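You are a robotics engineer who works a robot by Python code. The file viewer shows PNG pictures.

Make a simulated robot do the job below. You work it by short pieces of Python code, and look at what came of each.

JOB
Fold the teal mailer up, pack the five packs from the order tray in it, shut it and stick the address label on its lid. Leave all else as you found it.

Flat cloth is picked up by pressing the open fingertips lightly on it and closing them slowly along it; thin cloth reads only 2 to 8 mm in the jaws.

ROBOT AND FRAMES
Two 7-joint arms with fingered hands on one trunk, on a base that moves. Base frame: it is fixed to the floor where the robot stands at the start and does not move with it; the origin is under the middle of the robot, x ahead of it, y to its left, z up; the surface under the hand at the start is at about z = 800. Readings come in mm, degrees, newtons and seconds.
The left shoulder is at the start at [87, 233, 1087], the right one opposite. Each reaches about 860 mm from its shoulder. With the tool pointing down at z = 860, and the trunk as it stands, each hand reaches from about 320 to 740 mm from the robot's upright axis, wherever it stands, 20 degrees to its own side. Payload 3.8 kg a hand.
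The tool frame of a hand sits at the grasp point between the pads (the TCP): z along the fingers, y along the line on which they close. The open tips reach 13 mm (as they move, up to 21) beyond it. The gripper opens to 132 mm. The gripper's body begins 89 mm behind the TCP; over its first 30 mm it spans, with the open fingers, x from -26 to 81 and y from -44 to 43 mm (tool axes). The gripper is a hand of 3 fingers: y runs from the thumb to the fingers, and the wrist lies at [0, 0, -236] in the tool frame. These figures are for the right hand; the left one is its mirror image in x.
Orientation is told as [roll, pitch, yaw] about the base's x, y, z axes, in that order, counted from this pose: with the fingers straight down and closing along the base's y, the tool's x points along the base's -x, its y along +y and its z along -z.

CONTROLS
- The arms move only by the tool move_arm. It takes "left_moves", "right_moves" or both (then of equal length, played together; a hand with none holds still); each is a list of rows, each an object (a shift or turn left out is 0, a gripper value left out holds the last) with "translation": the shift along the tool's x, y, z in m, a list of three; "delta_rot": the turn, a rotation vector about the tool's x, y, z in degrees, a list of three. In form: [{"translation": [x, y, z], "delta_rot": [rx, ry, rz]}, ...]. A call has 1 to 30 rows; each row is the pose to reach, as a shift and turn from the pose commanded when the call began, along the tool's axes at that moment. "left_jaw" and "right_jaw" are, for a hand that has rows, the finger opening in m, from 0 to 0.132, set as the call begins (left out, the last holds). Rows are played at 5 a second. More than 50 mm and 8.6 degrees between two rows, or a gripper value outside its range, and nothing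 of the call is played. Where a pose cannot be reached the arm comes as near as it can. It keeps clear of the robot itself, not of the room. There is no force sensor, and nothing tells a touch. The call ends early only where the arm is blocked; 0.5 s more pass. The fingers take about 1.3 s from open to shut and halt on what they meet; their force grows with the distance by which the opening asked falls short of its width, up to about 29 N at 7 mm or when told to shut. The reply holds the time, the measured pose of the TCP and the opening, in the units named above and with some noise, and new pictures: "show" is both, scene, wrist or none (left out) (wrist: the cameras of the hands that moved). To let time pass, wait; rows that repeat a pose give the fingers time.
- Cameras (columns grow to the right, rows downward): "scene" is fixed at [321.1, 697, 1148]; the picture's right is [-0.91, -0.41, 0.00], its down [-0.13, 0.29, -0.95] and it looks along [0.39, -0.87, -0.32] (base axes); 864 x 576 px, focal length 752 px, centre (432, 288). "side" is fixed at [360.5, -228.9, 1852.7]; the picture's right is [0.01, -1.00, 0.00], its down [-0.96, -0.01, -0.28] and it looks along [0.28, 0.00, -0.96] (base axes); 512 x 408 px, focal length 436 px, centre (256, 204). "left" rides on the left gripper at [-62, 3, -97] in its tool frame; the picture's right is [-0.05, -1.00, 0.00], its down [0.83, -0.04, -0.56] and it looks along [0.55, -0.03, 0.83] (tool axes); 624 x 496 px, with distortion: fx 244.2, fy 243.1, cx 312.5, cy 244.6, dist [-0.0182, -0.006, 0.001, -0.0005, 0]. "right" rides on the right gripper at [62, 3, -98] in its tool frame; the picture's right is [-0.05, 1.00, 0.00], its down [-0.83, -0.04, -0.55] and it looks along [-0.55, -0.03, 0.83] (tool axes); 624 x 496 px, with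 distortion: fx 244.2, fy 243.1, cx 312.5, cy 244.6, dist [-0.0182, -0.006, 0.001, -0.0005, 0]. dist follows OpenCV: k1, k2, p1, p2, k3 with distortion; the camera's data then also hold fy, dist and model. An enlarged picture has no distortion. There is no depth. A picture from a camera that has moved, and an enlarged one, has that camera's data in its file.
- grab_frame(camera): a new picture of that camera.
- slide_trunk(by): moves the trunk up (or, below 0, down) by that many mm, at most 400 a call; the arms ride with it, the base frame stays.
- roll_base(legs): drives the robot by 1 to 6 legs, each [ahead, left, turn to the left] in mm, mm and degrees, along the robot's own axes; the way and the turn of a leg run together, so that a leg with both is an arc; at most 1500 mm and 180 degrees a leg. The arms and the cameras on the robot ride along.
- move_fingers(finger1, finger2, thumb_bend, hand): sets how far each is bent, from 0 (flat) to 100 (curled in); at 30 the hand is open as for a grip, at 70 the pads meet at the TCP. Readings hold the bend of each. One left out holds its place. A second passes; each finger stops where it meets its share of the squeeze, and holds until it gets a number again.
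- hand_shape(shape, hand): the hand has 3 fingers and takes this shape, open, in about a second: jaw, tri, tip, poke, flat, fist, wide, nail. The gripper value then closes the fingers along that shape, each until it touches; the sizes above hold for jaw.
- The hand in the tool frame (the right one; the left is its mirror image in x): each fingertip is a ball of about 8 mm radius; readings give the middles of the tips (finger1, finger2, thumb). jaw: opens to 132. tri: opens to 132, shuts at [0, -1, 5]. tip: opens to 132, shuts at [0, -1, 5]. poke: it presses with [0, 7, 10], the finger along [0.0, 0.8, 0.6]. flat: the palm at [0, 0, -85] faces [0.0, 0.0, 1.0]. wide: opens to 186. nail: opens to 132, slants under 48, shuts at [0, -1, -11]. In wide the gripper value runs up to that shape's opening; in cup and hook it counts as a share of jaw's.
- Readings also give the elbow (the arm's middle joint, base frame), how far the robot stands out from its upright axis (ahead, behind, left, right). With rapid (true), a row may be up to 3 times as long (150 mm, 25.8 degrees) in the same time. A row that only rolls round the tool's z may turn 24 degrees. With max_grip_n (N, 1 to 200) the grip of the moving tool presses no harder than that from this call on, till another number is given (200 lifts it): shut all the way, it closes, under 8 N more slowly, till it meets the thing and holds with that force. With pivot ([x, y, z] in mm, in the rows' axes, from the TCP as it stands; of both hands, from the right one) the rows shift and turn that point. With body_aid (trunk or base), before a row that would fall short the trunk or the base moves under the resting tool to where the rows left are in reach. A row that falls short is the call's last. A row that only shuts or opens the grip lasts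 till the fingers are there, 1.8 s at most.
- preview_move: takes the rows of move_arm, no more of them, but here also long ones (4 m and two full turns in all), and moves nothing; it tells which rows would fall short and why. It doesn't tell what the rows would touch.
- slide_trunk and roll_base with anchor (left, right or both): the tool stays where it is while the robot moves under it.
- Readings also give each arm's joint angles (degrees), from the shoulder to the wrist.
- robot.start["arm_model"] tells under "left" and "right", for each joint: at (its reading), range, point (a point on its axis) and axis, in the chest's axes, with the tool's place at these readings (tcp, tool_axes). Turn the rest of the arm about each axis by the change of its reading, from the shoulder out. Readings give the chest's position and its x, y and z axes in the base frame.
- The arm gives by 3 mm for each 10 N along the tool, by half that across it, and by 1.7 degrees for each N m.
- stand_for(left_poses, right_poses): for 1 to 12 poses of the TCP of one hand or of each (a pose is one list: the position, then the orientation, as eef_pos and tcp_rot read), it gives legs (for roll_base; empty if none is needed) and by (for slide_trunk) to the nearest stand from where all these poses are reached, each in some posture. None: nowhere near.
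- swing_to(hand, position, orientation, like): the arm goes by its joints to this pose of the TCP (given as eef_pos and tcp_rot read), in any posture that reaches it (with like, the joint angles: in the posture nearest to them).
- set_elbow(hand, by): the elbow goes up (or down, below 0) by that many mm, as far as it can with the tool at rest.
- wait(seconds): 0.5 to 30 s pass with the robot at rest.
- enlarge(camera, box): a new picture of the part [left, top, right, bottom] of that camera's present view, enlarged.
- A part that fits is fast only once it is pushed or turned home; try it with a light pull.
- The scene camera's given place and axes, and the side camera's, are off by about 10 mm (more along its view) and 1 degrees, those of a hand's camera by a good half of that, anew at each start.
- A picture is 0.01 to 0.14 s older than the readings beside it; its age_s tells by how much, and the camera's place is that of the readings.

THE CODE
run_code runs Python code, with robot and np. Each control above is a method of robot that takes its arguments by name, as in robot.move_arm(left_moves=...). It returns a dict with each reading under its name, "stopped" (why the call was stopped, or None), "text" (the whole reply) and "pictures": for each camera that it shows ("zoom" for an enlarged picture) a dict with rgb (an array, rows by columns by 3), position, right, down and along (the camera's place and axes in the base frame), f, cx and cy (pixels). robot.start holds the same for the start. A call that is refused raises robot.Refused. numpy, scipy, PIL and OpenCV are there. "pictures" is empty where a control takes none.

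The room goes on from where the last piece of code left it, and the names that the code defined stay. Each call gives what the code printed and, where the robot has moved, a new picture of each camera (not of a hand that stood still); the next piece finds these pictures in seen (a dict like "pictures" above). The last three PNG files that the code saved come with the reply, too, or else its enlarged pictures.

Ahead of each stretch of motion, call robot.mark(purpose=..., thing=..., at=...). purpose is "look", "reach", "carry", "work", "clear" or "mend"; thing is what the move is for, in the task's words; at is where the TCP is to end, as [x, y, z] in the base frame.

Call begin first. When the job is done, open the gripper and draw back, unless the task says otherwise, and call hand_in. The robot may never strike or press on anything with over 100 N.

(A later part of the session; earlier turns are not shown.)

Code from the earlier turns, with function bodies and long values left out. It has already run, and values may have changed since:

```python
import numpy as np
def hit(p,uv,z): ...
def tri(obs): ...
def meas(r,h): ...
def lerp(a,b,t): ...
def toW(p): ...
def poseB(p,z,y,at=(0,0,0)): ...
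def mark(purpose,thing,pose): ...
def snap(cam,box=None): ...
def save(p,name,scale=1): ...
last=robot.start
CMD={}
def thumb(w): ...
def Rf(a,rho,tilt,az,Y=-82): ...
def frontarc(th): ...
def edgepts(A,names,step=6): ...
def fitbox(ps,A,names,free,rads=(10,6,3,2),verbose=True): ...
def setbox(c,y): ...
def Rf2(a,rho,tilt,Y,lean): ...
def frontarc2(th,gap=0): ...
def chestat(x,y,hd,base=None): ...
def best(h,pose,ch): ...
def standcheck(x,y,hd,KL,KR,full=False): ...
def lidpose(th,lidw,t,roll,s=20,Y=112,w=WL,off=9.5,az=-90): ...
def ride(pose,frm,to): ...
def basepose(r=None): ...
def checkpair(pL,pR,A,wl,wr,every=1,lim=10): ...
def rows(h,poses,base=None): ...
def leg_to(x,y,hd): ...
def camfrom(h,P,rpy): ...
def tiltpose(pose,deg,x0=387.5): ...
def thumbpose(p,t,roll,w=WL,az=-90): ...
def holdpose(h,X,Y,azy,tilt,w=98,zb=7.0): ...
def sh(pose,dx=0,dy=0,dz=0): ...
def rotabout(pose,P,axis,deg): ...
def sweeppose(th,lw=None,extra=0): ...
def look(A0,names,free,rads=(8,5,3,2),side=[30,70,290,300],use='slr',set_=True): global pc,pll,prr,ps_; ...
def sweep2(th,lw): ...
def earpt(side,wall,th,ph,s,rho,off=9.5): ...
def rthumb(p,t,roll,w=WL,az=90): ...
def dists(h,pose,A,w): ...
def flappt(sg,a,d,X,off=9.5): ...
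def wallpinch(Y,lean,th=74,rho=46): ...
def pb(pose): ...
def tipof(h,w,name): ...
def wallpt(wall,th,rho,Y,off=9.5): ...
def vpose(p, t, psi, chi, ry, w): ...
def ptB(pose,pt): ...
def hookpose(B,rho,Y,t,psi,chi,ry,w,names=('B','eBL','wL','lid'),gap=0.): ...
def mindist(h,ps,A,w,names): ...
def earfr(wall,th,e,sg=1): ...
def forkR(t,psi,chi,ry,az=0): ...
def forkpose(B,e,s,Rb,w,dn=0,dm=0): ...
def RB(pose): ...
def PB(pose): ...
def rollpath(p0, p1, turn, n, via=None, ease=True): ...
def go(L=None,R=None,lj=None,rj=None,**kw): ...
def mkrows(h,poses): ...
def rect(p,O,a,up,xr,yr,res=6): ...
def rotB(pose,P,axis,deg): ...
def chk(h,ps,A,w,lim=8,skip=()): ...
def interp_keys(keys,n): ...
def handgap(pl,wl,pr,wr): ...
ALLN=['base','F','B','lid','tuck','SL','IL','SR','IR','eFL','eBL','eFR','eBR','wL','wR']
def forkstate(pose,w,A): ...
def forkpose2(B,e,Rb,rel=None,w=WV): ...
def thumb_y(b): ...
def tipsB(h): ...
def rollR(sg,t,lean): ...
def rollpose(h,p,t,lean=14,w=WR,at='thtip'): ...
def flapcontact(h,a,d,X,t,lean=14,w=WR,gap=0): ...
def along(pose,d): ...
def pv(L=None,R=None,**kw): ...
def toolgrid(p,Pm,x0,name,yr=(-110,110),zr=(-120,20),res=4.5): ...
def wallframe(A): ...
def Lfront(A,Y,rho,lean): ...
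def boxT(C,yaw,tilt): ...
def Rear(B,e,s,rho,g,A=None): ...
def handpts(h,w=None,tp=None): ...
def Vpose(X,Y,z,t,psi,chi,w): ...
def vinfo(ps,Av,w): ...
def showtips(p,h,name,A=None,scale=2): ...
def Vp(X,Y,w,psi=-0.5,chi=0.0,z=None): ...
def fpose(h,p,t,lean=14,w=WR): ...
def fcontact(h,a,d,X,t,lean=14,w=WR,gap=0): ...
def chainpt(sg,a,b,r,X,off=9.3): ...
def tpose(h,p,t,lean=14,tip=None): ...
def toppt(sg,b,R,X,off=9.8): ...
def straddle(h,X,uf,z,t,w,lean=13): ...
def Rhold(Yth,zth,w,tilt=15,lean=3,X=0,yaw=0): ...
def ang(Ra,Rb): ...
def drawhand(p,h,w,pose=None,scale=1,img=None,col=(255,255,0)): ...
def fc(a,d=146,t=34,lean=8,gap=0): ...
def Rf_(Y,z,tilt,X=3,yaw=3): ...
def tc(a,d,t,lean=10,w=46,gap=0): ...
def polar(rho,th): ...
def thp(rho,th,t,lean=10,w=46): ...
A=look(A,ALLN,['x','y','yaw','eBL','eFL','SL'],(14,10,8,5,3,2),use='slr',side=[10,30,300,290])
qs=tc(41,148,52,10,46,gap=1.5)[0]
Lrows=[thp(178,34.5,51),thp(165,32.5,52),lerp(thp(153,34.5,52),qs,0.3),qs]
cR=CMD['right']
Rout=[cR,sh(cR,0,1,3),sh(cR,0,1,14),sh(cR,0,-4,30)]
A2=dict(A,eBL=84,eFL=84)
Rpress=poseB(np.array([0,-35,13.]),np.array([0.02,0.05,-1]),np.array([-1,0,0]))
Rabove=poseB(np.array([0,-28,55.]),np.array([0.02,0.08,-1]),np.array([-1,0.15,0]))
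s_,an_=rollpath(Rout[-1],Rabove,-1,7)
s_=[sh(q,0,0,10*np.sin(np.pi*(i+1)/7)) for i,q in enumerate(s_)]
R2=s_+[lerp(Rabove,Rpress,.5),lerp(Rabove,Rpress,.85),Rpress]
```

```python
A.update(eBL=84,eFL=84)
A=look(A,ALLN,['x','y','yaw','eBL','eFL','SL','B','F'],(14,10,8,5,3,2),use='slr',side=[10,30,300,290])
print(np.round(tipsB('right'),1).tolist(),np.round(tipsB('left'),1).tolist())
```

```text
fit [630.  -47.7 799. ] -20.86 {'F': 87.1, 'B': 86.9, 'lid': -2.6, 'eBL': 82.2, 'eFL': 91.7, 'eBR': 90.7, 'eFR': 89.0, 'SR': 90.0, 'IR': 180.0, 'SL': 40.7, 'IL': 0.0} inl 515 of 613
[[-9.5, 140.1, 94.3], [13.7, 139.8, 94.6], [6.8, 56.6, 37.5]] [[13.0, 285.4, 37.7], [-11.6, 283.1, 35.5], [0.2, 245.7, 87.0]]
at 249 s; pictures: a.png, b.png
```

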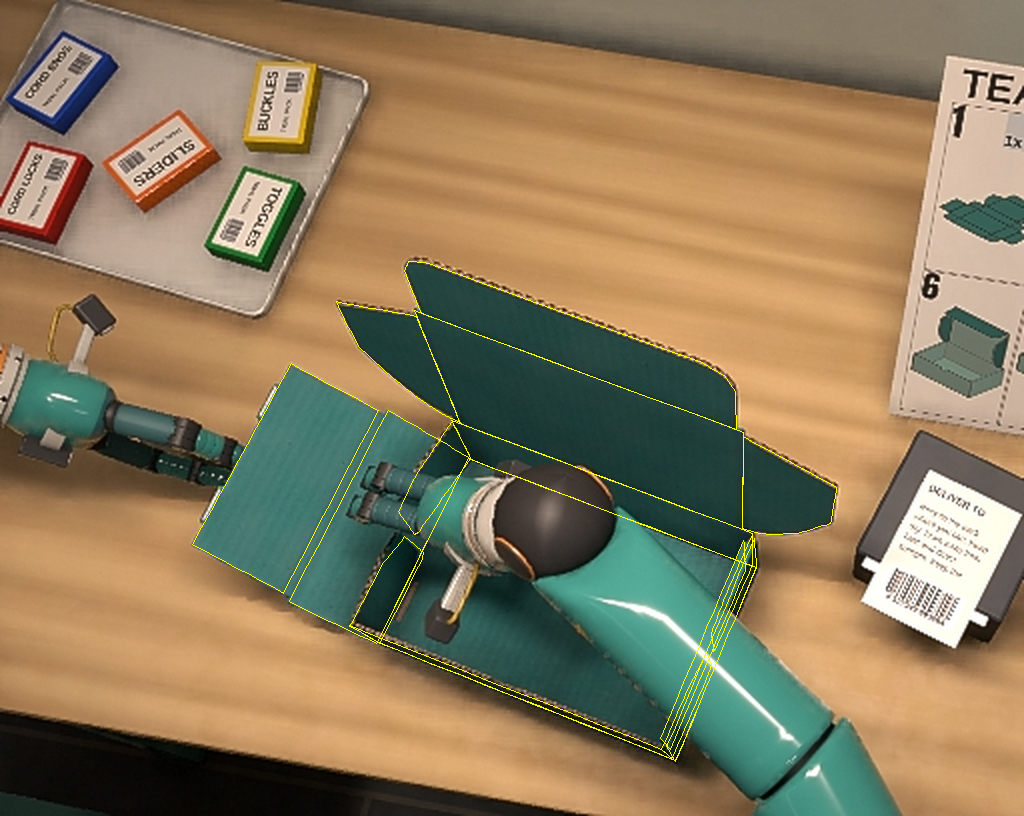

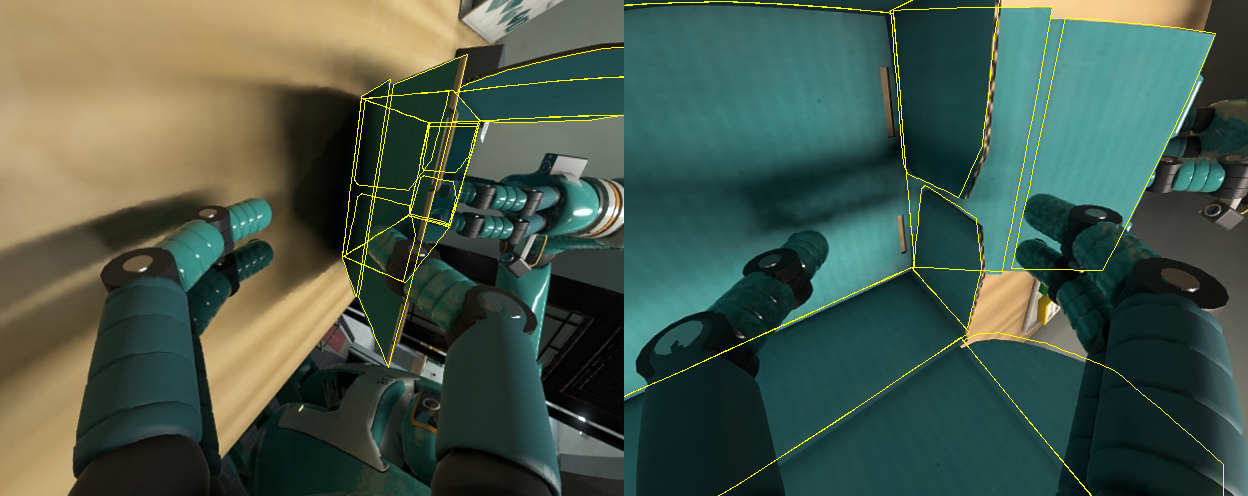

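```python
Rpress=poseB(np.array([0,-35,12.5]),np.array([0.02,0.05,-1]),np.array([-1,0,0]))
Rabove=poseB(np.array([0,-28,55.]),np.array([0.02,0.08,-1]),np.array([-1,0.15,0]))
s_,an_=rollpath(CMD['right'],Rabove,-1,7)
s_=[sh(q,0,0,10*np.sin(np.pi*(i+1)/7)) for i,q in enumerate(s_)]
R2=s_+[lerp(Rabove,Rpress,.5),lerp(Rabove,Rpress,.85),Rpress]
Lrows=[tc(a,d,t,l)[0] for a,d,t,l in ((44,148,51,10),(50,146,48,11),(57,143,45,12))]
for a,b,r,t in ((63,7,58,42),(69,10,57,40),(75,14,56,38),(81,19,55,36),(86,24,54,34),(90,31,53,32)):
    Lrows.append(rollpose('left',chainpt(1,a,b,r,0),t,13,46))
for q in Lrows: print(np.round(ptB(q,tipof('left',46,'thtip')),0),chk('left',[q],dict(A,SL=90,IL=40),46,20,skip=('SL','IL')),round(handgap(q,46,Rpress,10)))
print(pv(L=Lrows),pv(R=R2))
mark('reach','floor of the mailer (hold it down)',Rpress)
go(R=R2,rj=10,rapid=True)
print(np.round(tipsB('right'),1).tolist(),pb(meas(last,'right')))
mark('work','left side wall of the mailer (raise it and roll the inner panel over)',Lrows[-1])
go(L=Lrows)
print(np.round(tipsB('left'),1).tolist())
A.update(SL=89,IL=31,eBL=90,eFL=90)
A=look(A,ALLN,['x','y','yaw','SL','IL'],(10,8,5,3,2),use='slr',side=[10,30,300,290])
```

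```text
[  0. 240.  96.] {} 218
[  0. 228. 106.] {} 205
[  0. 213. 116.] {} 189
[ -0. 191. 126.] {} 167
[  0. 175. 132.] {} 150
[  0. 157. 137.] {} 132
[  0. 137. 138.] {} 113
[  0. 121. 137.] {} 96
[ -0. 105. 133.] {} 81
every row is in reach every row is in reach
[[-13.5, -43.8, 13.6], [-14.5, -20.2, 14.4], [13.2, -31.6, 15.5]] P[ -1.2 -32.3  18.6] x[-0.   -1.   -0.05] y[-1.    0.   -0.02] z[ 0.02  0.05 -1.  ]
[[12.8, 158.8, 102.8], [-11.4, 156.7, 98.7], [0.3, 106.7, 135.5]]
fit [628.6 -49.1 799. ] -20.82 {'F': 87.1, 'B': 86.9, 'lid': -2.6, 'eBL': 90.0, 'eFL': 90.0, 'eBR': 90.7, 'eFR': 89.0, 'SR': 90.0, 'IR': 180.0, 'SL': 88.0, 'IL': 37.4} inl 387 of 525
at 254 s; pictures: scene, right, left, side, a.png, b.png
```

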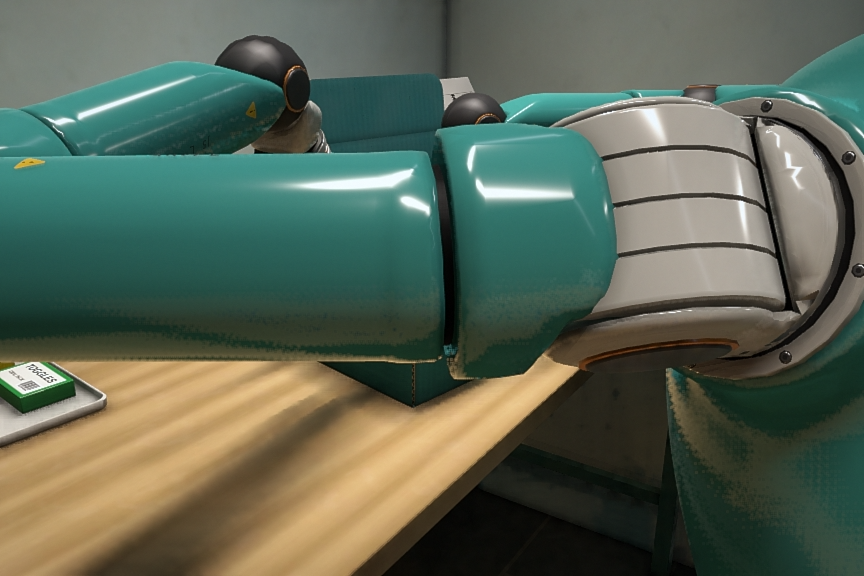

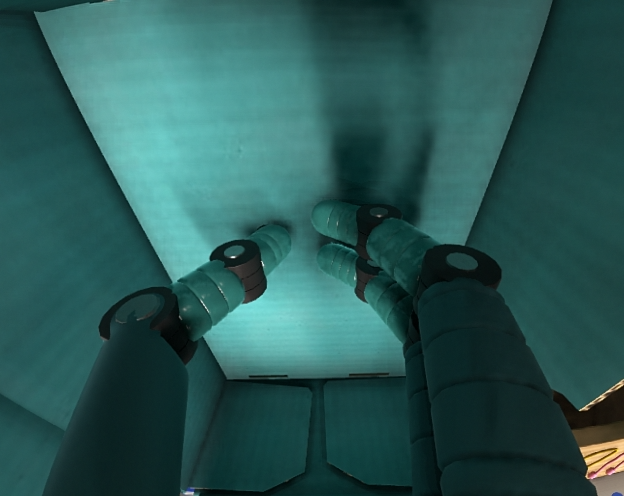

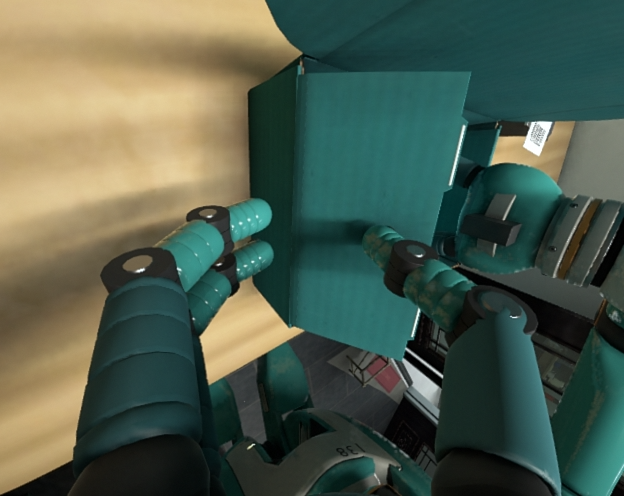

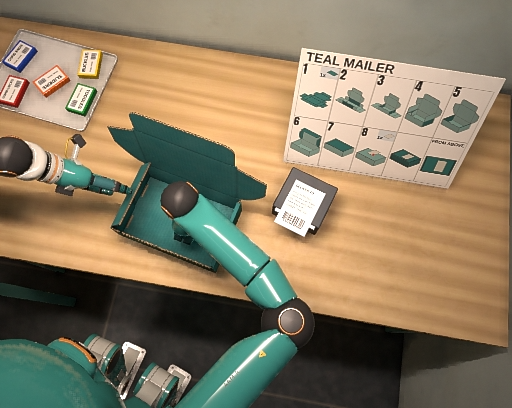

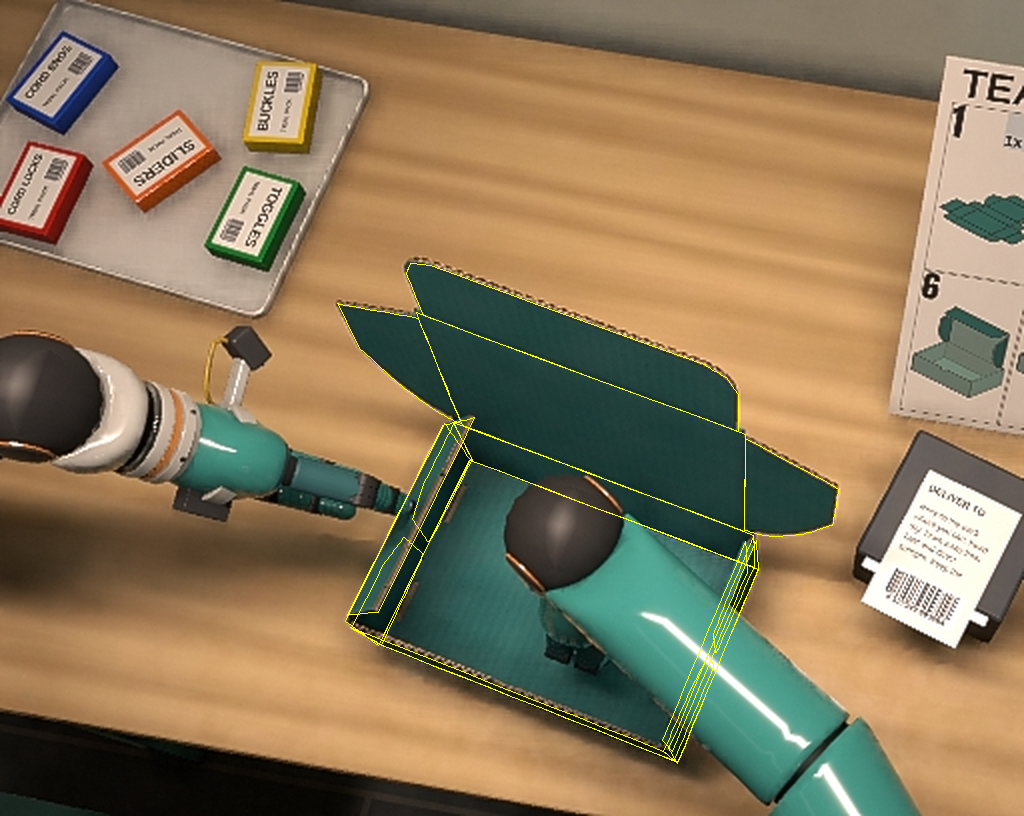

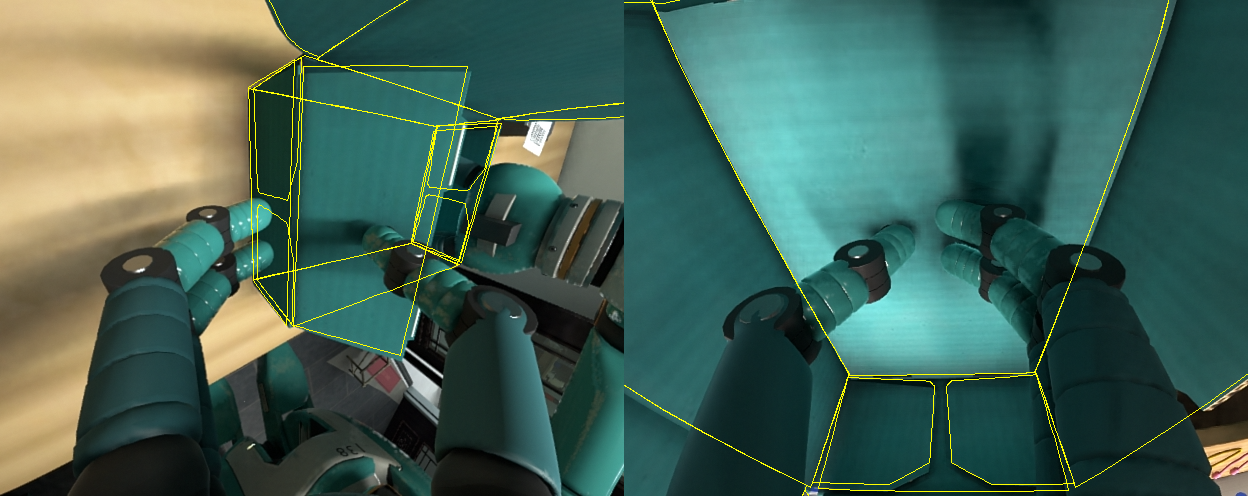

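```python
Lrows=[rollpose('left',toppt(1,b,R_,0),t,13,26) for b,R_,t in ((33,42,30),(42,36,26),(54,33,21),(66,32,16),(78,31.5,11),(90,31.5,7))]
for q,b in zip(Lrows,(33,42,54,66,78,90)): print(np.round(ptB(q,tipof('left',26,'thtip')),0),np.round(ptB(q,tipof('left',26,'f1tip')),0),chk('left',[q],dict(A,SL=90,IL=b),26,12),round(handgap(q,26,Rpress,10)))
print(pv(L=Lrows))
mark('work','left side wall of the mailer (roll the inner panel over)',Lrows[-1])
go(L=Lrows,lj=26)
print(np.round(tipsB('left'),1).tolist(),last['left_fingertips'])
A.update(SL=90,IL=90)
A=look(A,ALLN,['x','y','yaw','SL','IL'],(10,8,5,3,2),use='slr',side=[10,30,300,290])
```

```text
[  0. 111. 117.] [ 12. 149.  97.] {'IL': (-2.6, 0)} 88
[  0. 109. 110.] [ 12. 148.  93.] {'IL': (-2.2, 0)} 83
[  0. 105. 104.] [ 12. 145.  90.] {'SL': (9.9, 0), 'IL': (-2.7, 0)} 72
[  0. 101.  99.] [ 12. 142.  89.] {'SL': (6.5, 0), 'IL': (-3.3, 0)} 62
[-0. 97. 93.] [ 12. 139.  86.] {'SL': (3.5, 0), 'IL': (-3.9, 0)} 53
[-0. 95. 87.] [ 12. 137.  83.] {'eFL': (8.6, 0), 'SL': (0.8, 0), 'IL': (-4.4, 0)} 45
every row is in reach
[[10.4, 136.3, 83.6], [-12.3, 135.6, 78.5], [0.0, 83.9, 87.5]] [[-11.4, 21.0, 5.2], [11.9, 20.9, 5.1], [-0.7, -31.5, 5.7]]
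fit [629.4 -46.8 799. ] -21.09 {'F': 87.1, 'B': 86.9, 'lid': -2.6, 'eBL': 90.0, 'eFL': 90.0, 'eBR': 90.7, 'eFR': 89.0, 'SR': 90.0, 'IR': 180.0, 'SL': 93.1, 'IL': 93.3} inl 408 of 529
at 256 s; pictures: scene, left, side, a.png, b.png
```

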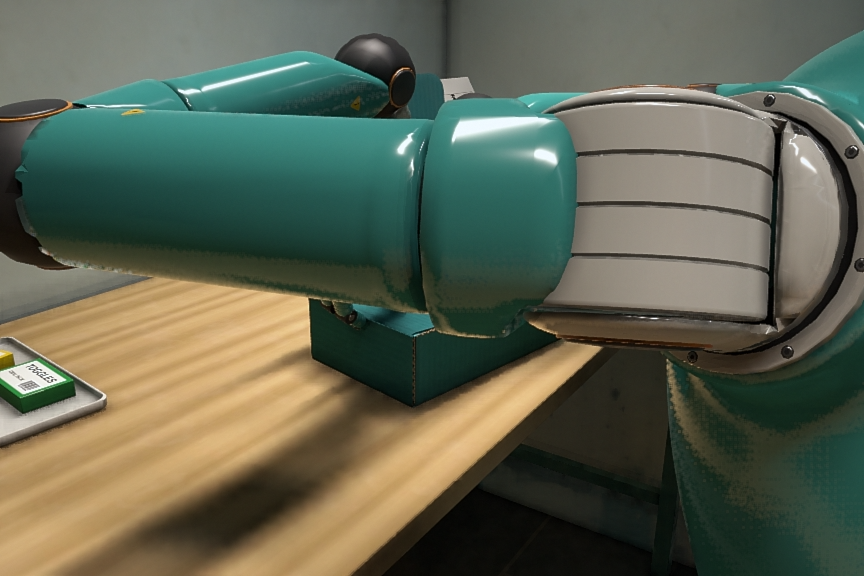

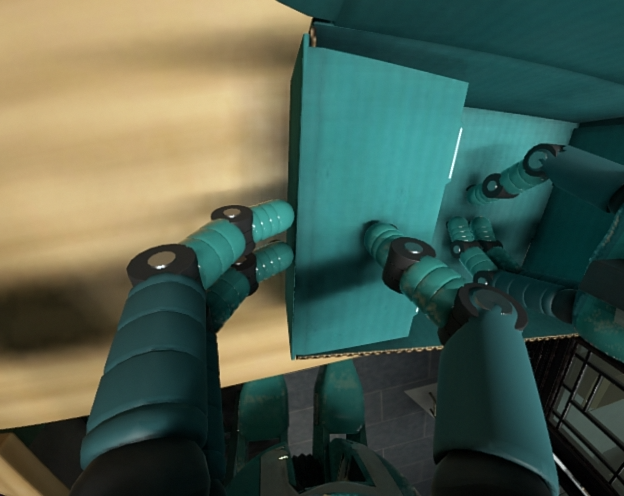

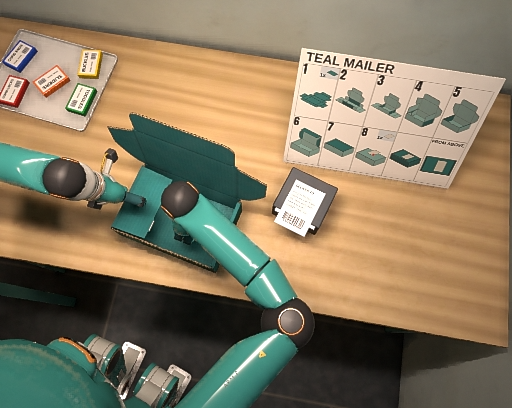

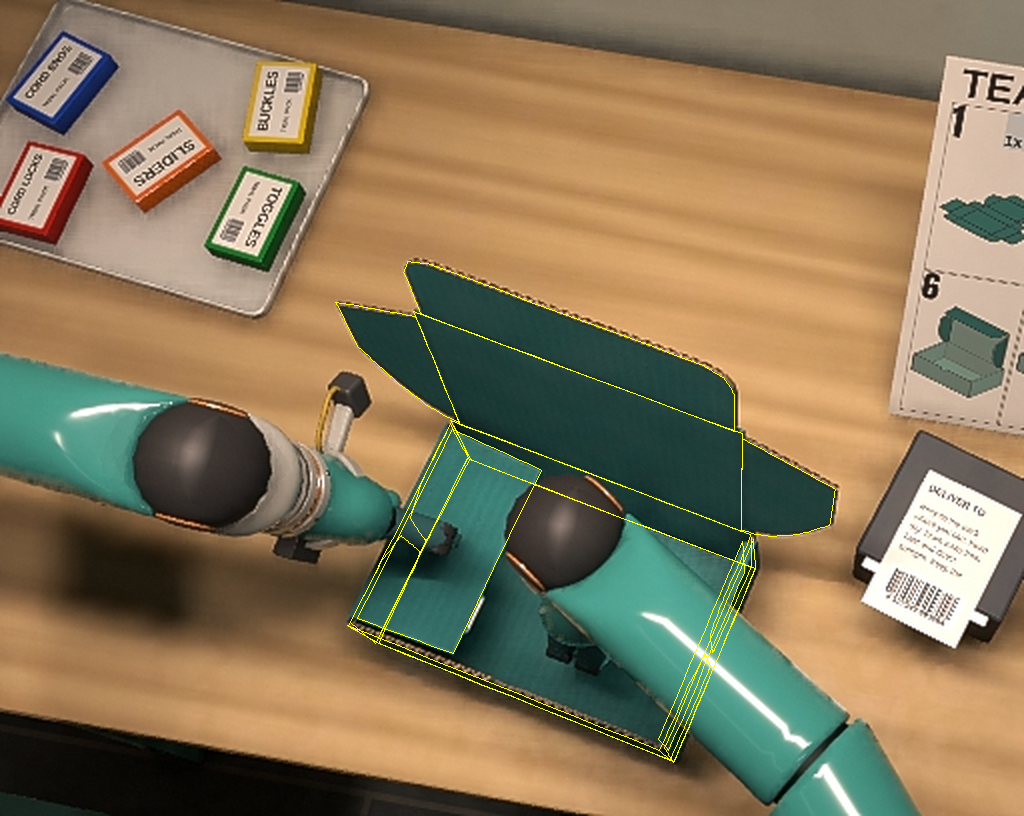

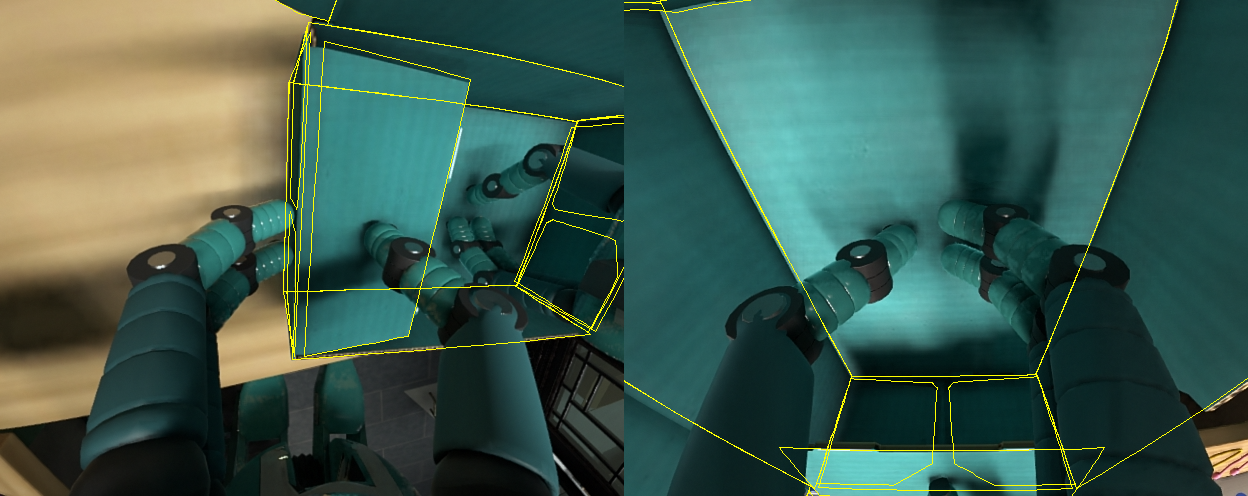

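```python
Lrows=[straddle('left',0,u,z,t,26) for u,z,t in ((-11,74,6),(-11,66,5.5),(-11,58,5),(-10.8,50,4),(-10.5,42,3.5),(-10.5,36,3))]
for q in Lrows: print(np.round(ptB(q,tipof('left',26,'thtip')),0),np.round(ptB(q,tipof('left',26,'f1tip')),0),chk('left',[q],dict(A,SL=90,IL=180),46,12),round(handgap(q,46,Rpress,10)))
print(pv(L=Lrows))
mark('work','left side wall of the mailer (fold the inner panel down)',Lrows[-1])
go(L=Lrows)
print(np.round(tipsB('left'),1).tolist(),last['left_fingertips'],pb(meas(last,'left')),pb(CMD['left']))
p=snap('right',[190,330,430,496]); save(p,'a.png',1.5)
```

```text
[-0. 95. 80.] [ 12. 137.  77.] {'SL': (10.8, 0)} 44
[-0. 95. 71.] [ 12. 137.  69.] {'SL': (10.8, 0)} 44
[-0. 95. 63.] [ 12. 137.  61.] {'SL': (10.8, 0)} 45
[-0. 94. 54.] [ 12. 137.  53.] {'SL': (10.7, 0)} 46
[-0. 94. 46.] [ 12. 137.  45.] {'SL': (10.4, 0)} 49
[-0. 94. 39.] [ 12. 137.  39.] {'SL': (10.5, 0)} 52
every row is in reach
[[11.5, 133.6, 41.3], [-11.2, 133.7, 36.4], [0.2, 93.7, 41.3]] [[-11.3, 17.3, 4.7], [11.9, 17.7, 4.4], [0.3, -22.5, 4.3]] P[ -0.5 116.4  44.3] x[-0.98 -0.01 -0.22] y[-0.    1.   -0.05] z[ 0.22 -0.05 -0.97] P[ -1.1 116.4  41.8] x[-0.97 -0.01 -0.22] y[-0.    1.   -0.05] z[ 0.22 -0.05 -0.97]
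at 257 s; pictures: scene, left, side, a.png
```

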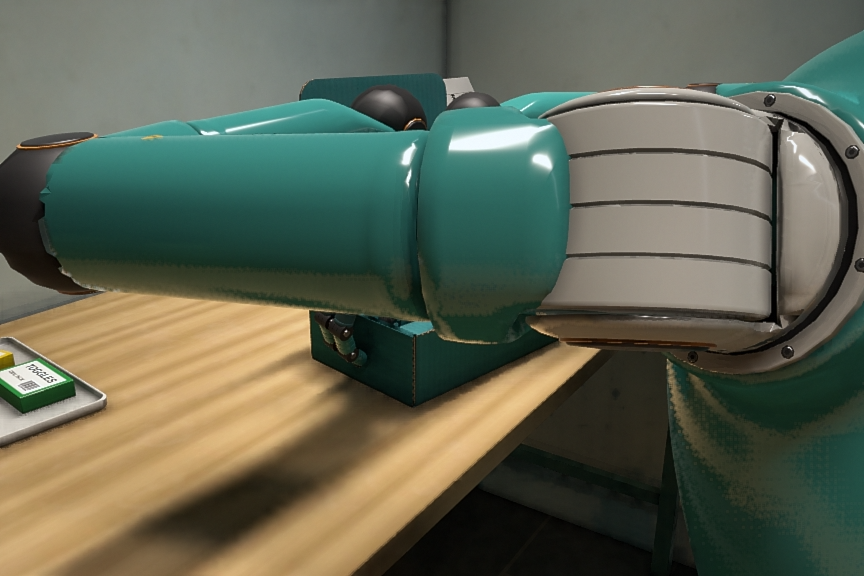

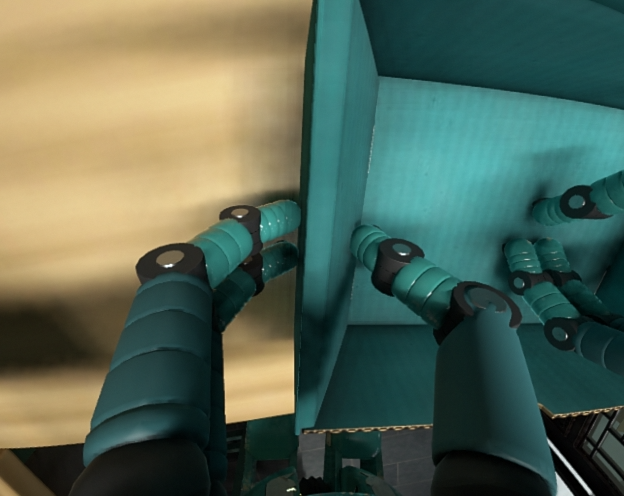

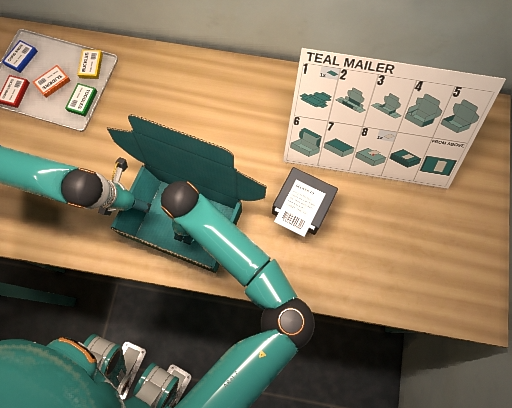

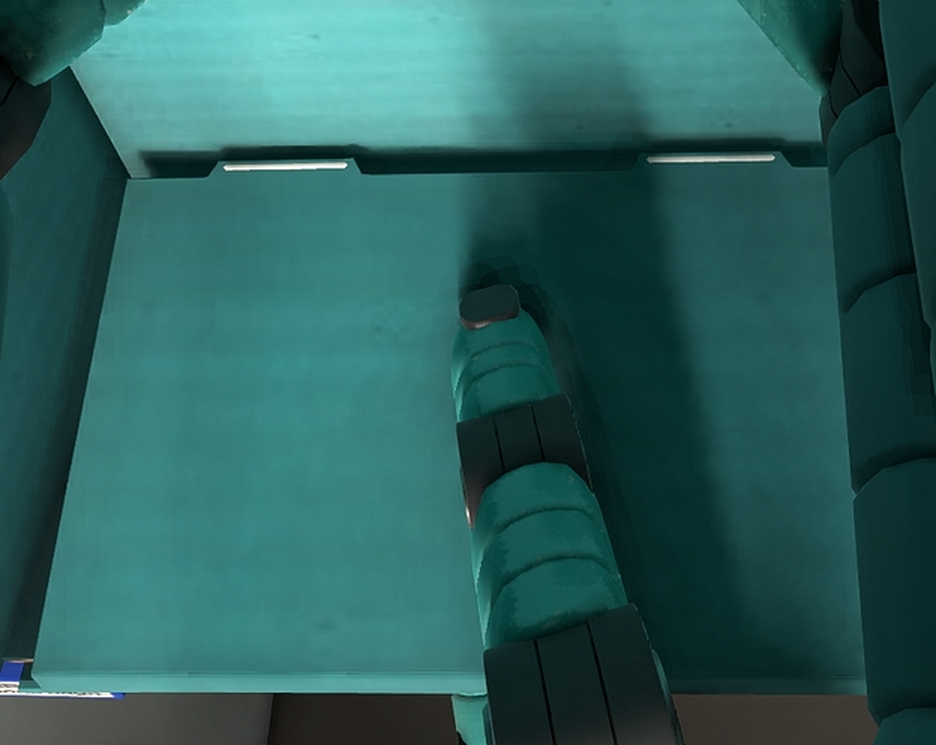

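```python
cL=CMD['left']
q1=sh(cL,0,5,3.5)
mark('work','left side wall of the mailer (lock its tabs)',q1)
go(L=[lerp(cL,q1,.3),lerp(cL,q1,.6),lerp(cL,q1,.85),q1,q1,q1],lj=0)
print(np.round(tipsB('left'),1).tolist(),last['left_fingertips'],last['left_grip_width'],pb(meas(last,'left')),pb(CMD['left']))
```

```text
[[10.4, 130.9, 42.5], [-13.1, 131.3, 37.5], [-2.2, 109.3, 42.8]] [[-12.2, 9.2, 3.3], [11.9, 10.0, 3.0], [0.4, -12.3, 1.3]] 15.9 P[ -2.1 121.7  43.5] x[-0.98 -0.02 -0.22] y[-0.    1.   -0.05] z[ 0.22 -0.05 -0.97] P[ -1.1 121.4  45.3] x[-0.97 -0.01 -0.22] y[-0.    1.   -0.05] z[ 0.22 -0.05 -0.97]
at 259 s; pictures: scene, left, side
```

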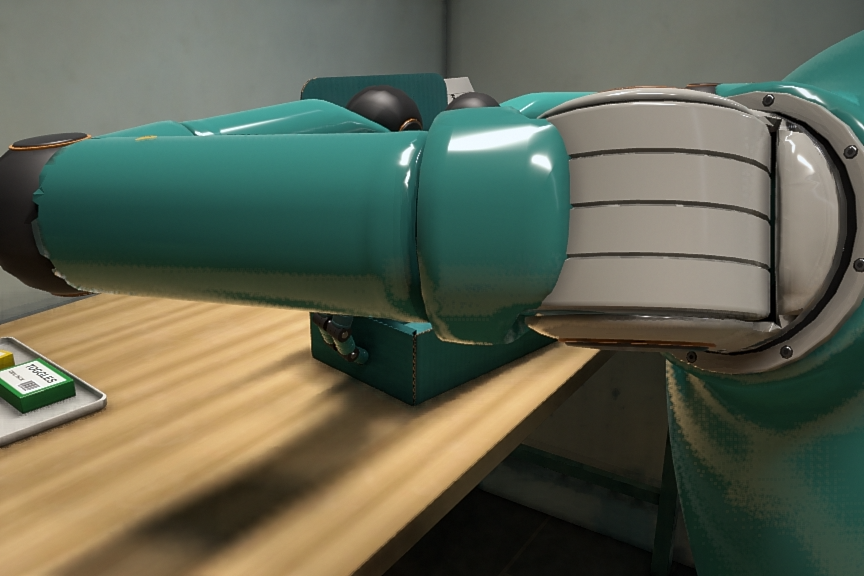

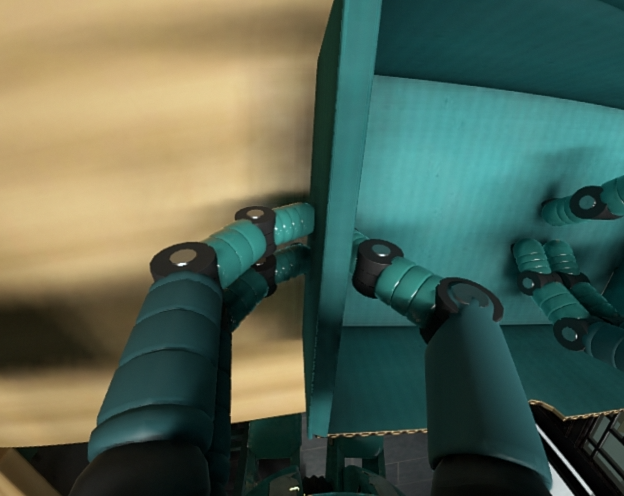

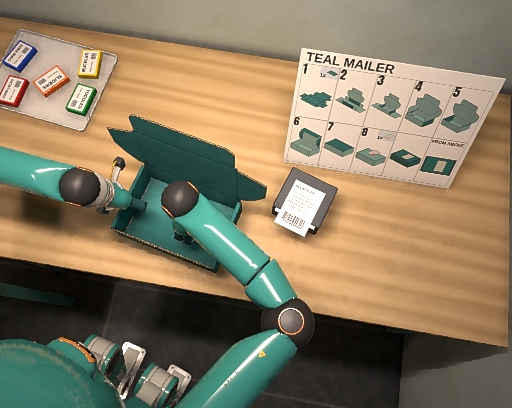

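```python
p=snap('right',[190,330,430,496]); save(p,'a.png',1.5)
p=snap('right',[230,355,310,400]); save(p,'b.png',1.5)
```

```text
at 259 s; pictures: a.png, b.png
```

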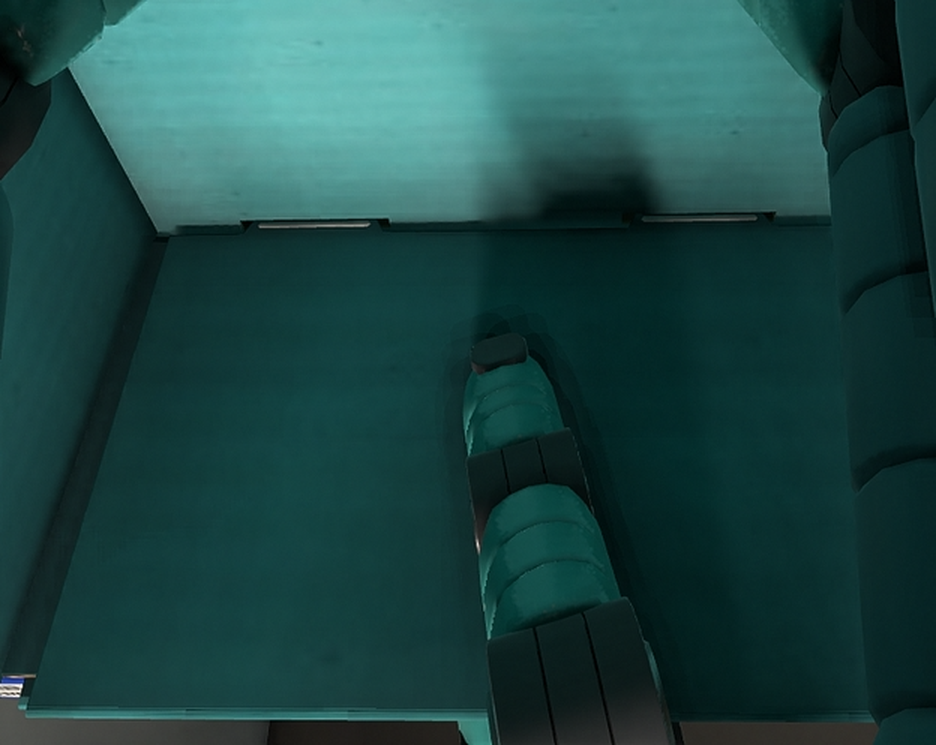

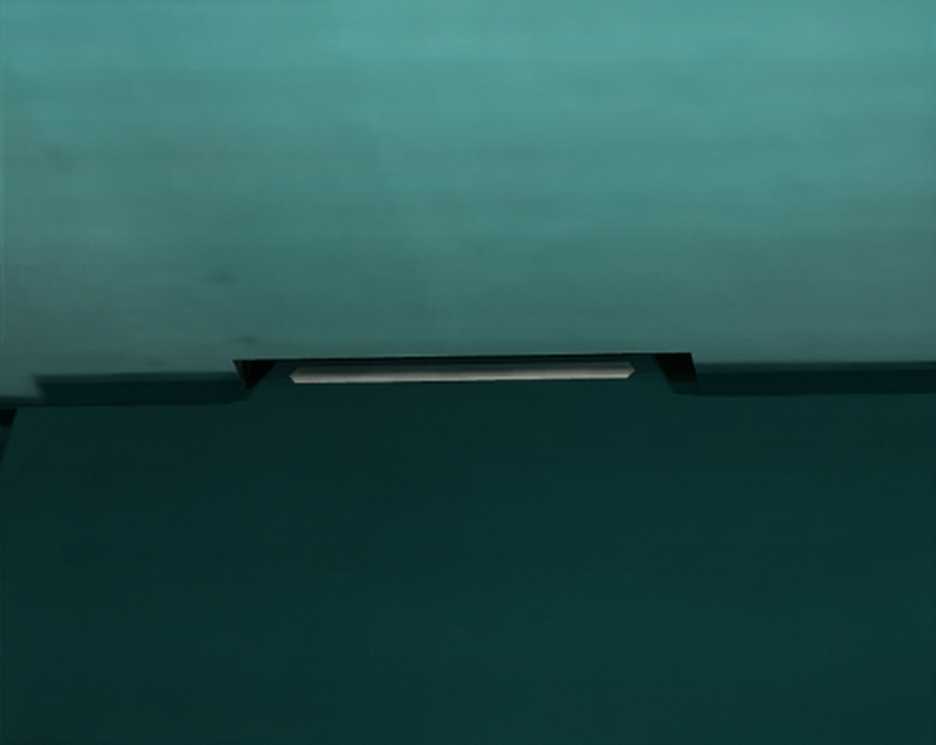

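```python
cL=CMD['left']
Pc=np.array([0,124,40.])
Lrows=[sh(rotB(cL,Pc,np.array([1,0,0.]),a),0,0,dz) for a,dz in ((2,-2),(5,-4),(8,-5),(10,-5.5))]
print(handgap(Lrows[-1],10,meas(last,'right'),10),pv(L=Lrows))
go(L=Lrows)
print(np.round(tipsB('left'),1).tolist(),last['left_fingertips'],last['left_grip_width'],pb(meas(last,'left')),pb(CMD['left']))
p=snap('right',[190,330,430,496]); save(p,'a.png',1.5)
p=snap('right',[230,355,310,400]); save(p,'b.png',1.5)
```

```text
46.830957612303706 every row is in reach
[[12.2, 128.2, 41.1], [-11.3, 129.3, 37.2], [0.0, 109.9, 39.6]] [[-12.2, 8.6, 3.9], [11.6, 9.3, 2.4], [-0.5, -9.7, 0.4]] 13.7 P[ -0.6 119.5  41. ] x[-0.97  0.03 -0.23] y[-0.    0.99  0.12] z[ 0.23  0.12 -0.97] P[ -1.1 120.5  39.3] x[-0.97  0.03 -0.22] y[-0.    0.99  0.12] z[ 0.22  0.12 -0.97]
at 261 s; pictures: scene, left, side, a.png, b.png
```

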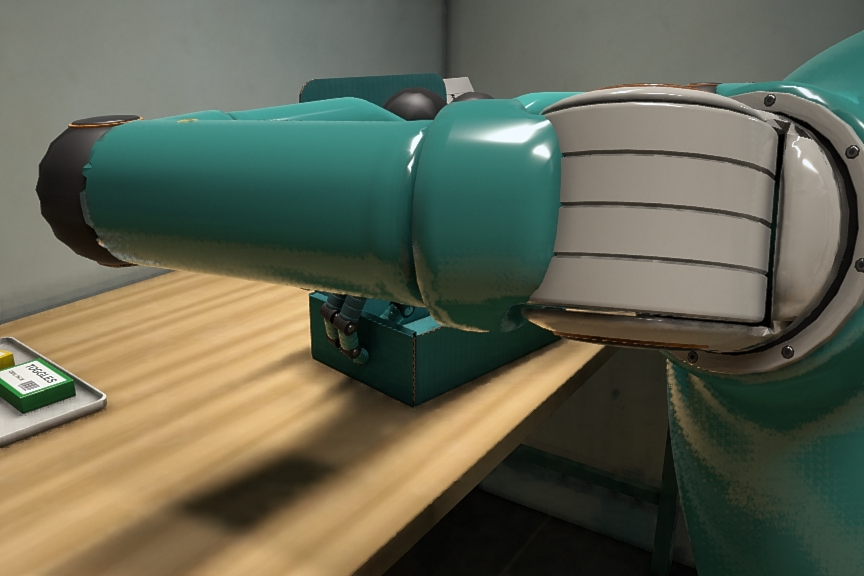

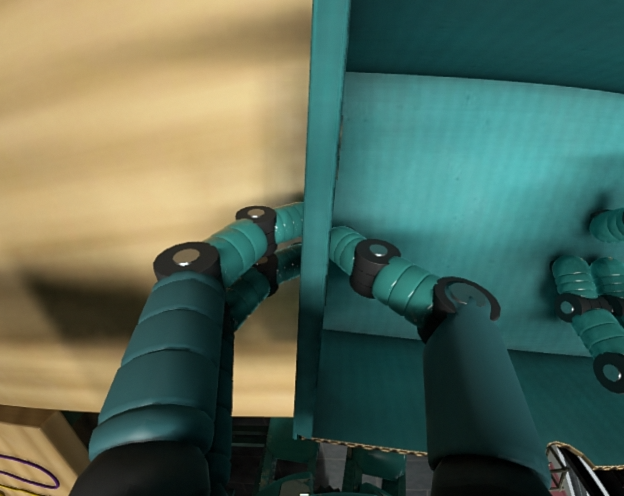

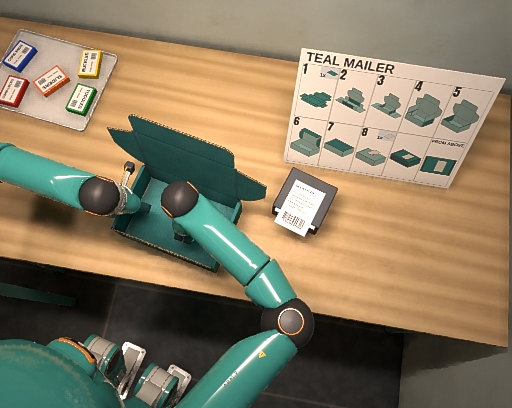

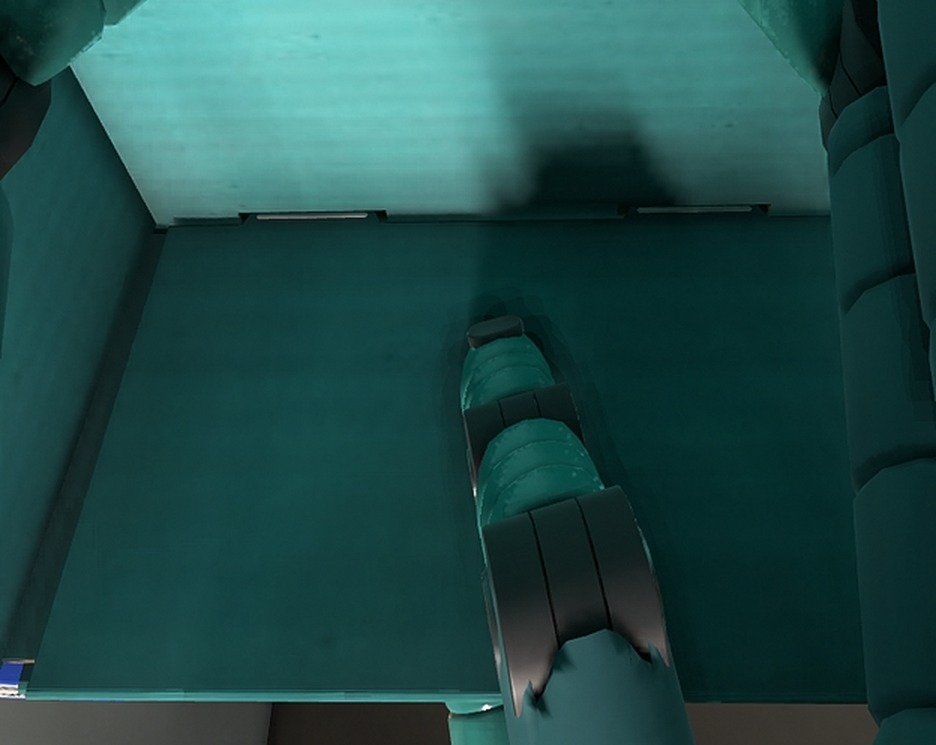

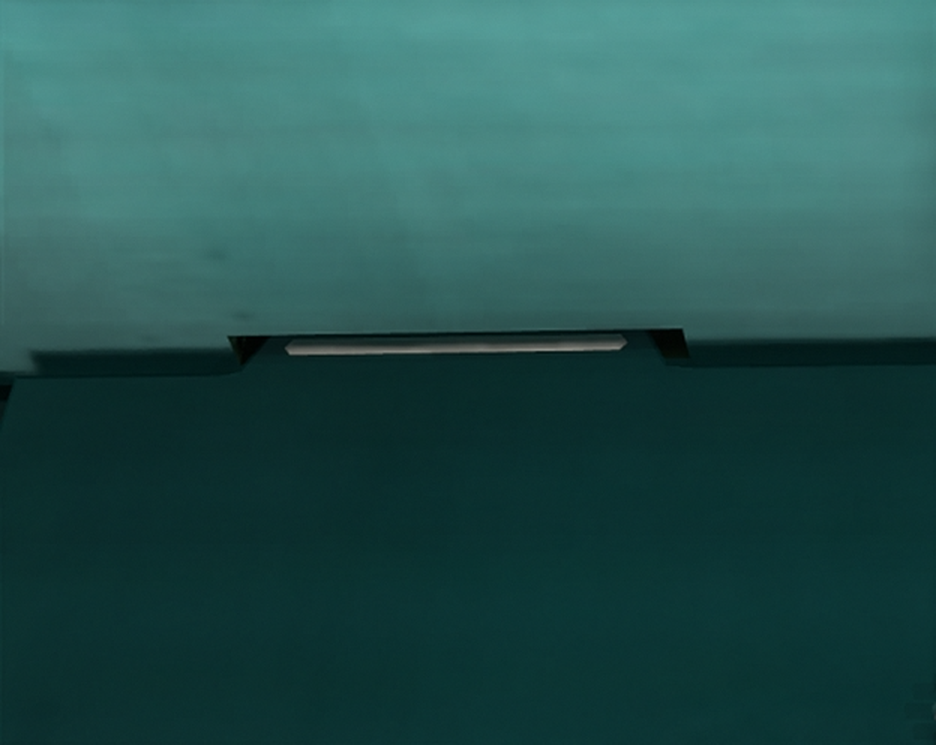

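```python
pS=snap('side',[0,25,135,135]); save(pS,'a.png',2)
pC=snap('scene',[0,320,160,450]); save(pC,'b.png',1.2)
print(pS['rgb'].shape,pC['rgb'].shape)
print(last['left_joint angles'],last['right_joint angles'])
```

```text
(408, 512, 3) (576, 864, 3)
[104.0, 49.7, -68.3, 111.5, -106.1, 98.8, -3.3] [103.1, 47.8, -68.5, 98.3, -94.5, 88.3, 68.0]
at 261 s; pictures: a.png, b.png
```

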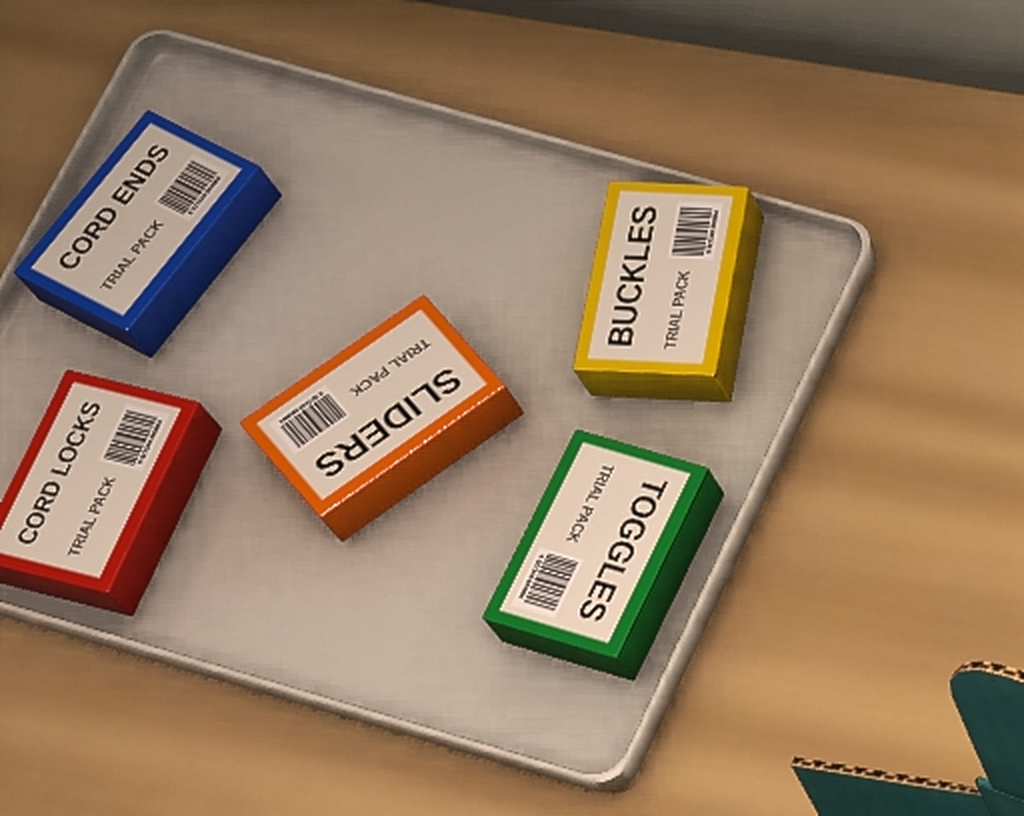

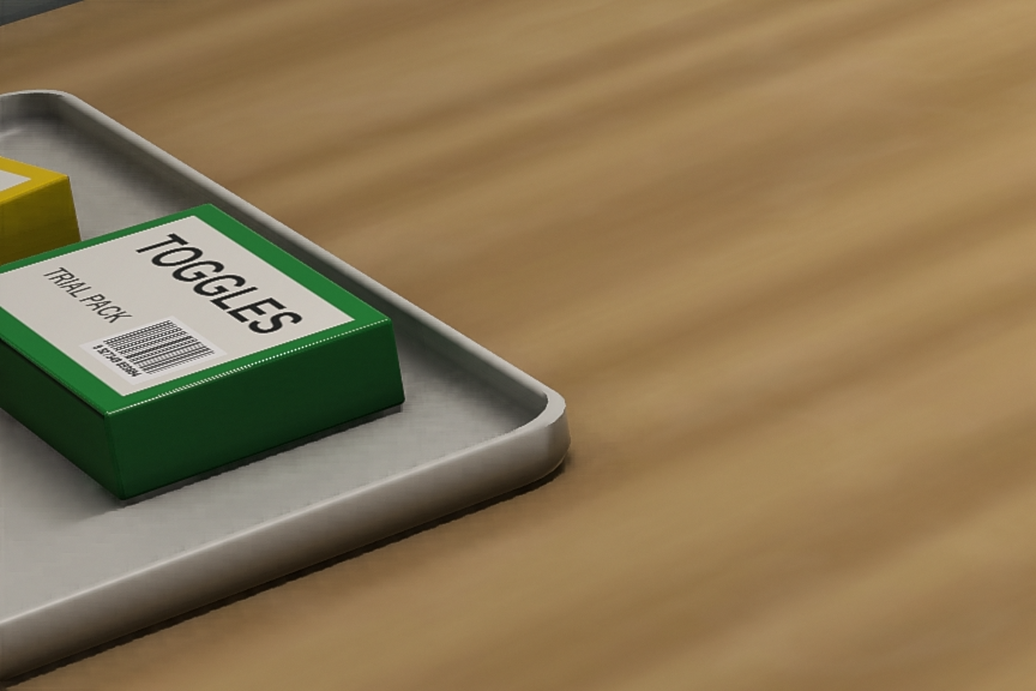

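```python
def S(u,v): return (u/2-0.25,v/2-0.25)
def Cc(u,v): return (u/1.2-0.08,v/1.2-0.08)
pairs={'top near-left':((484,617),(107,415)),'top near-right':((617,657),(390,320)),'top far-right':((709,466),(212,203)),'bot near-left':((498,641),(122,499)),'bot near-right':((634,679),(405,403))}
for k,(a,b) in pairs.items():
    print(k,tri([(pS,S(*a)),(pC,Cc(*b))]))
tops={'green':[(484,617),(617,657),(709,466),(580,430)],'yellow':[(574,371),(717,377),(748,186),(609,181)],'orange':[(241,417),(322,515),(506,386),(424,294)],
'red':[None,(113,591),(201,399),(69,369)],'blue':[(14,270),(127,331),(259,167),(150,110)]}
for zt in (822,):
  for k,c in tops.items():
    P=[None if u is None else hit(pS,S(*u),zt) for u in c]
    if P[0] is None: P[0]=P[1]+P[3]-P[2]
    P=np.array(P); ctr=P.mean(0)
    lg=((P[2]-P[1])+(P[3]-P[0]))/2; wd=((P[1]-P[0])+(P[2]-P[3]))/2
    print(k,np.round(ctr,1),round(np.linalg.norm(lg),1),round(np.linalg.norm(wd),1),round(np.degrees(np.arctan2(lg[1],lg[0])),1),round(np.degrees(np.arctan2(wd[1],wd[0]))+90,1))
```

```text
top near-left (array([931.51, 270.32, 820.69]), [0.20406394299012012, 0.20406394299008074])
top near-right (array([916.29, 221.52, 820.87]), [0.23540916539240522, 0.23540916539221726])
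top far-right (array([992.41, 197.57, 821.16]), [0.1399508836285095, 0.13995088362828503])
bot near-left (array([930.54, 271.55, 804.68]), [0.1005877494053899, 0.1005877494056799])
bot near-right (array([916.47, 221.61, 803.62]), [0.21460995068664712, 0.21460995068664368])
green [961.1 233.2 822. ] 79.7 50.4 -17.5 -16.9
yellow [1069.8  223.3  822. ] 80.7 51.6 -1.8 -1.8
orange [1016.5  320.7  822. ] 78.6 52.1 -47.9 -48.0
red [984.1 416.9 822. ] 80.1 50.8 -13.4 -13.4
blue [1092.4  417.9  822. ] 79.3 51.0 -28.3 -28.9
at 261 s; pictures: none, as the robot has not moved
```

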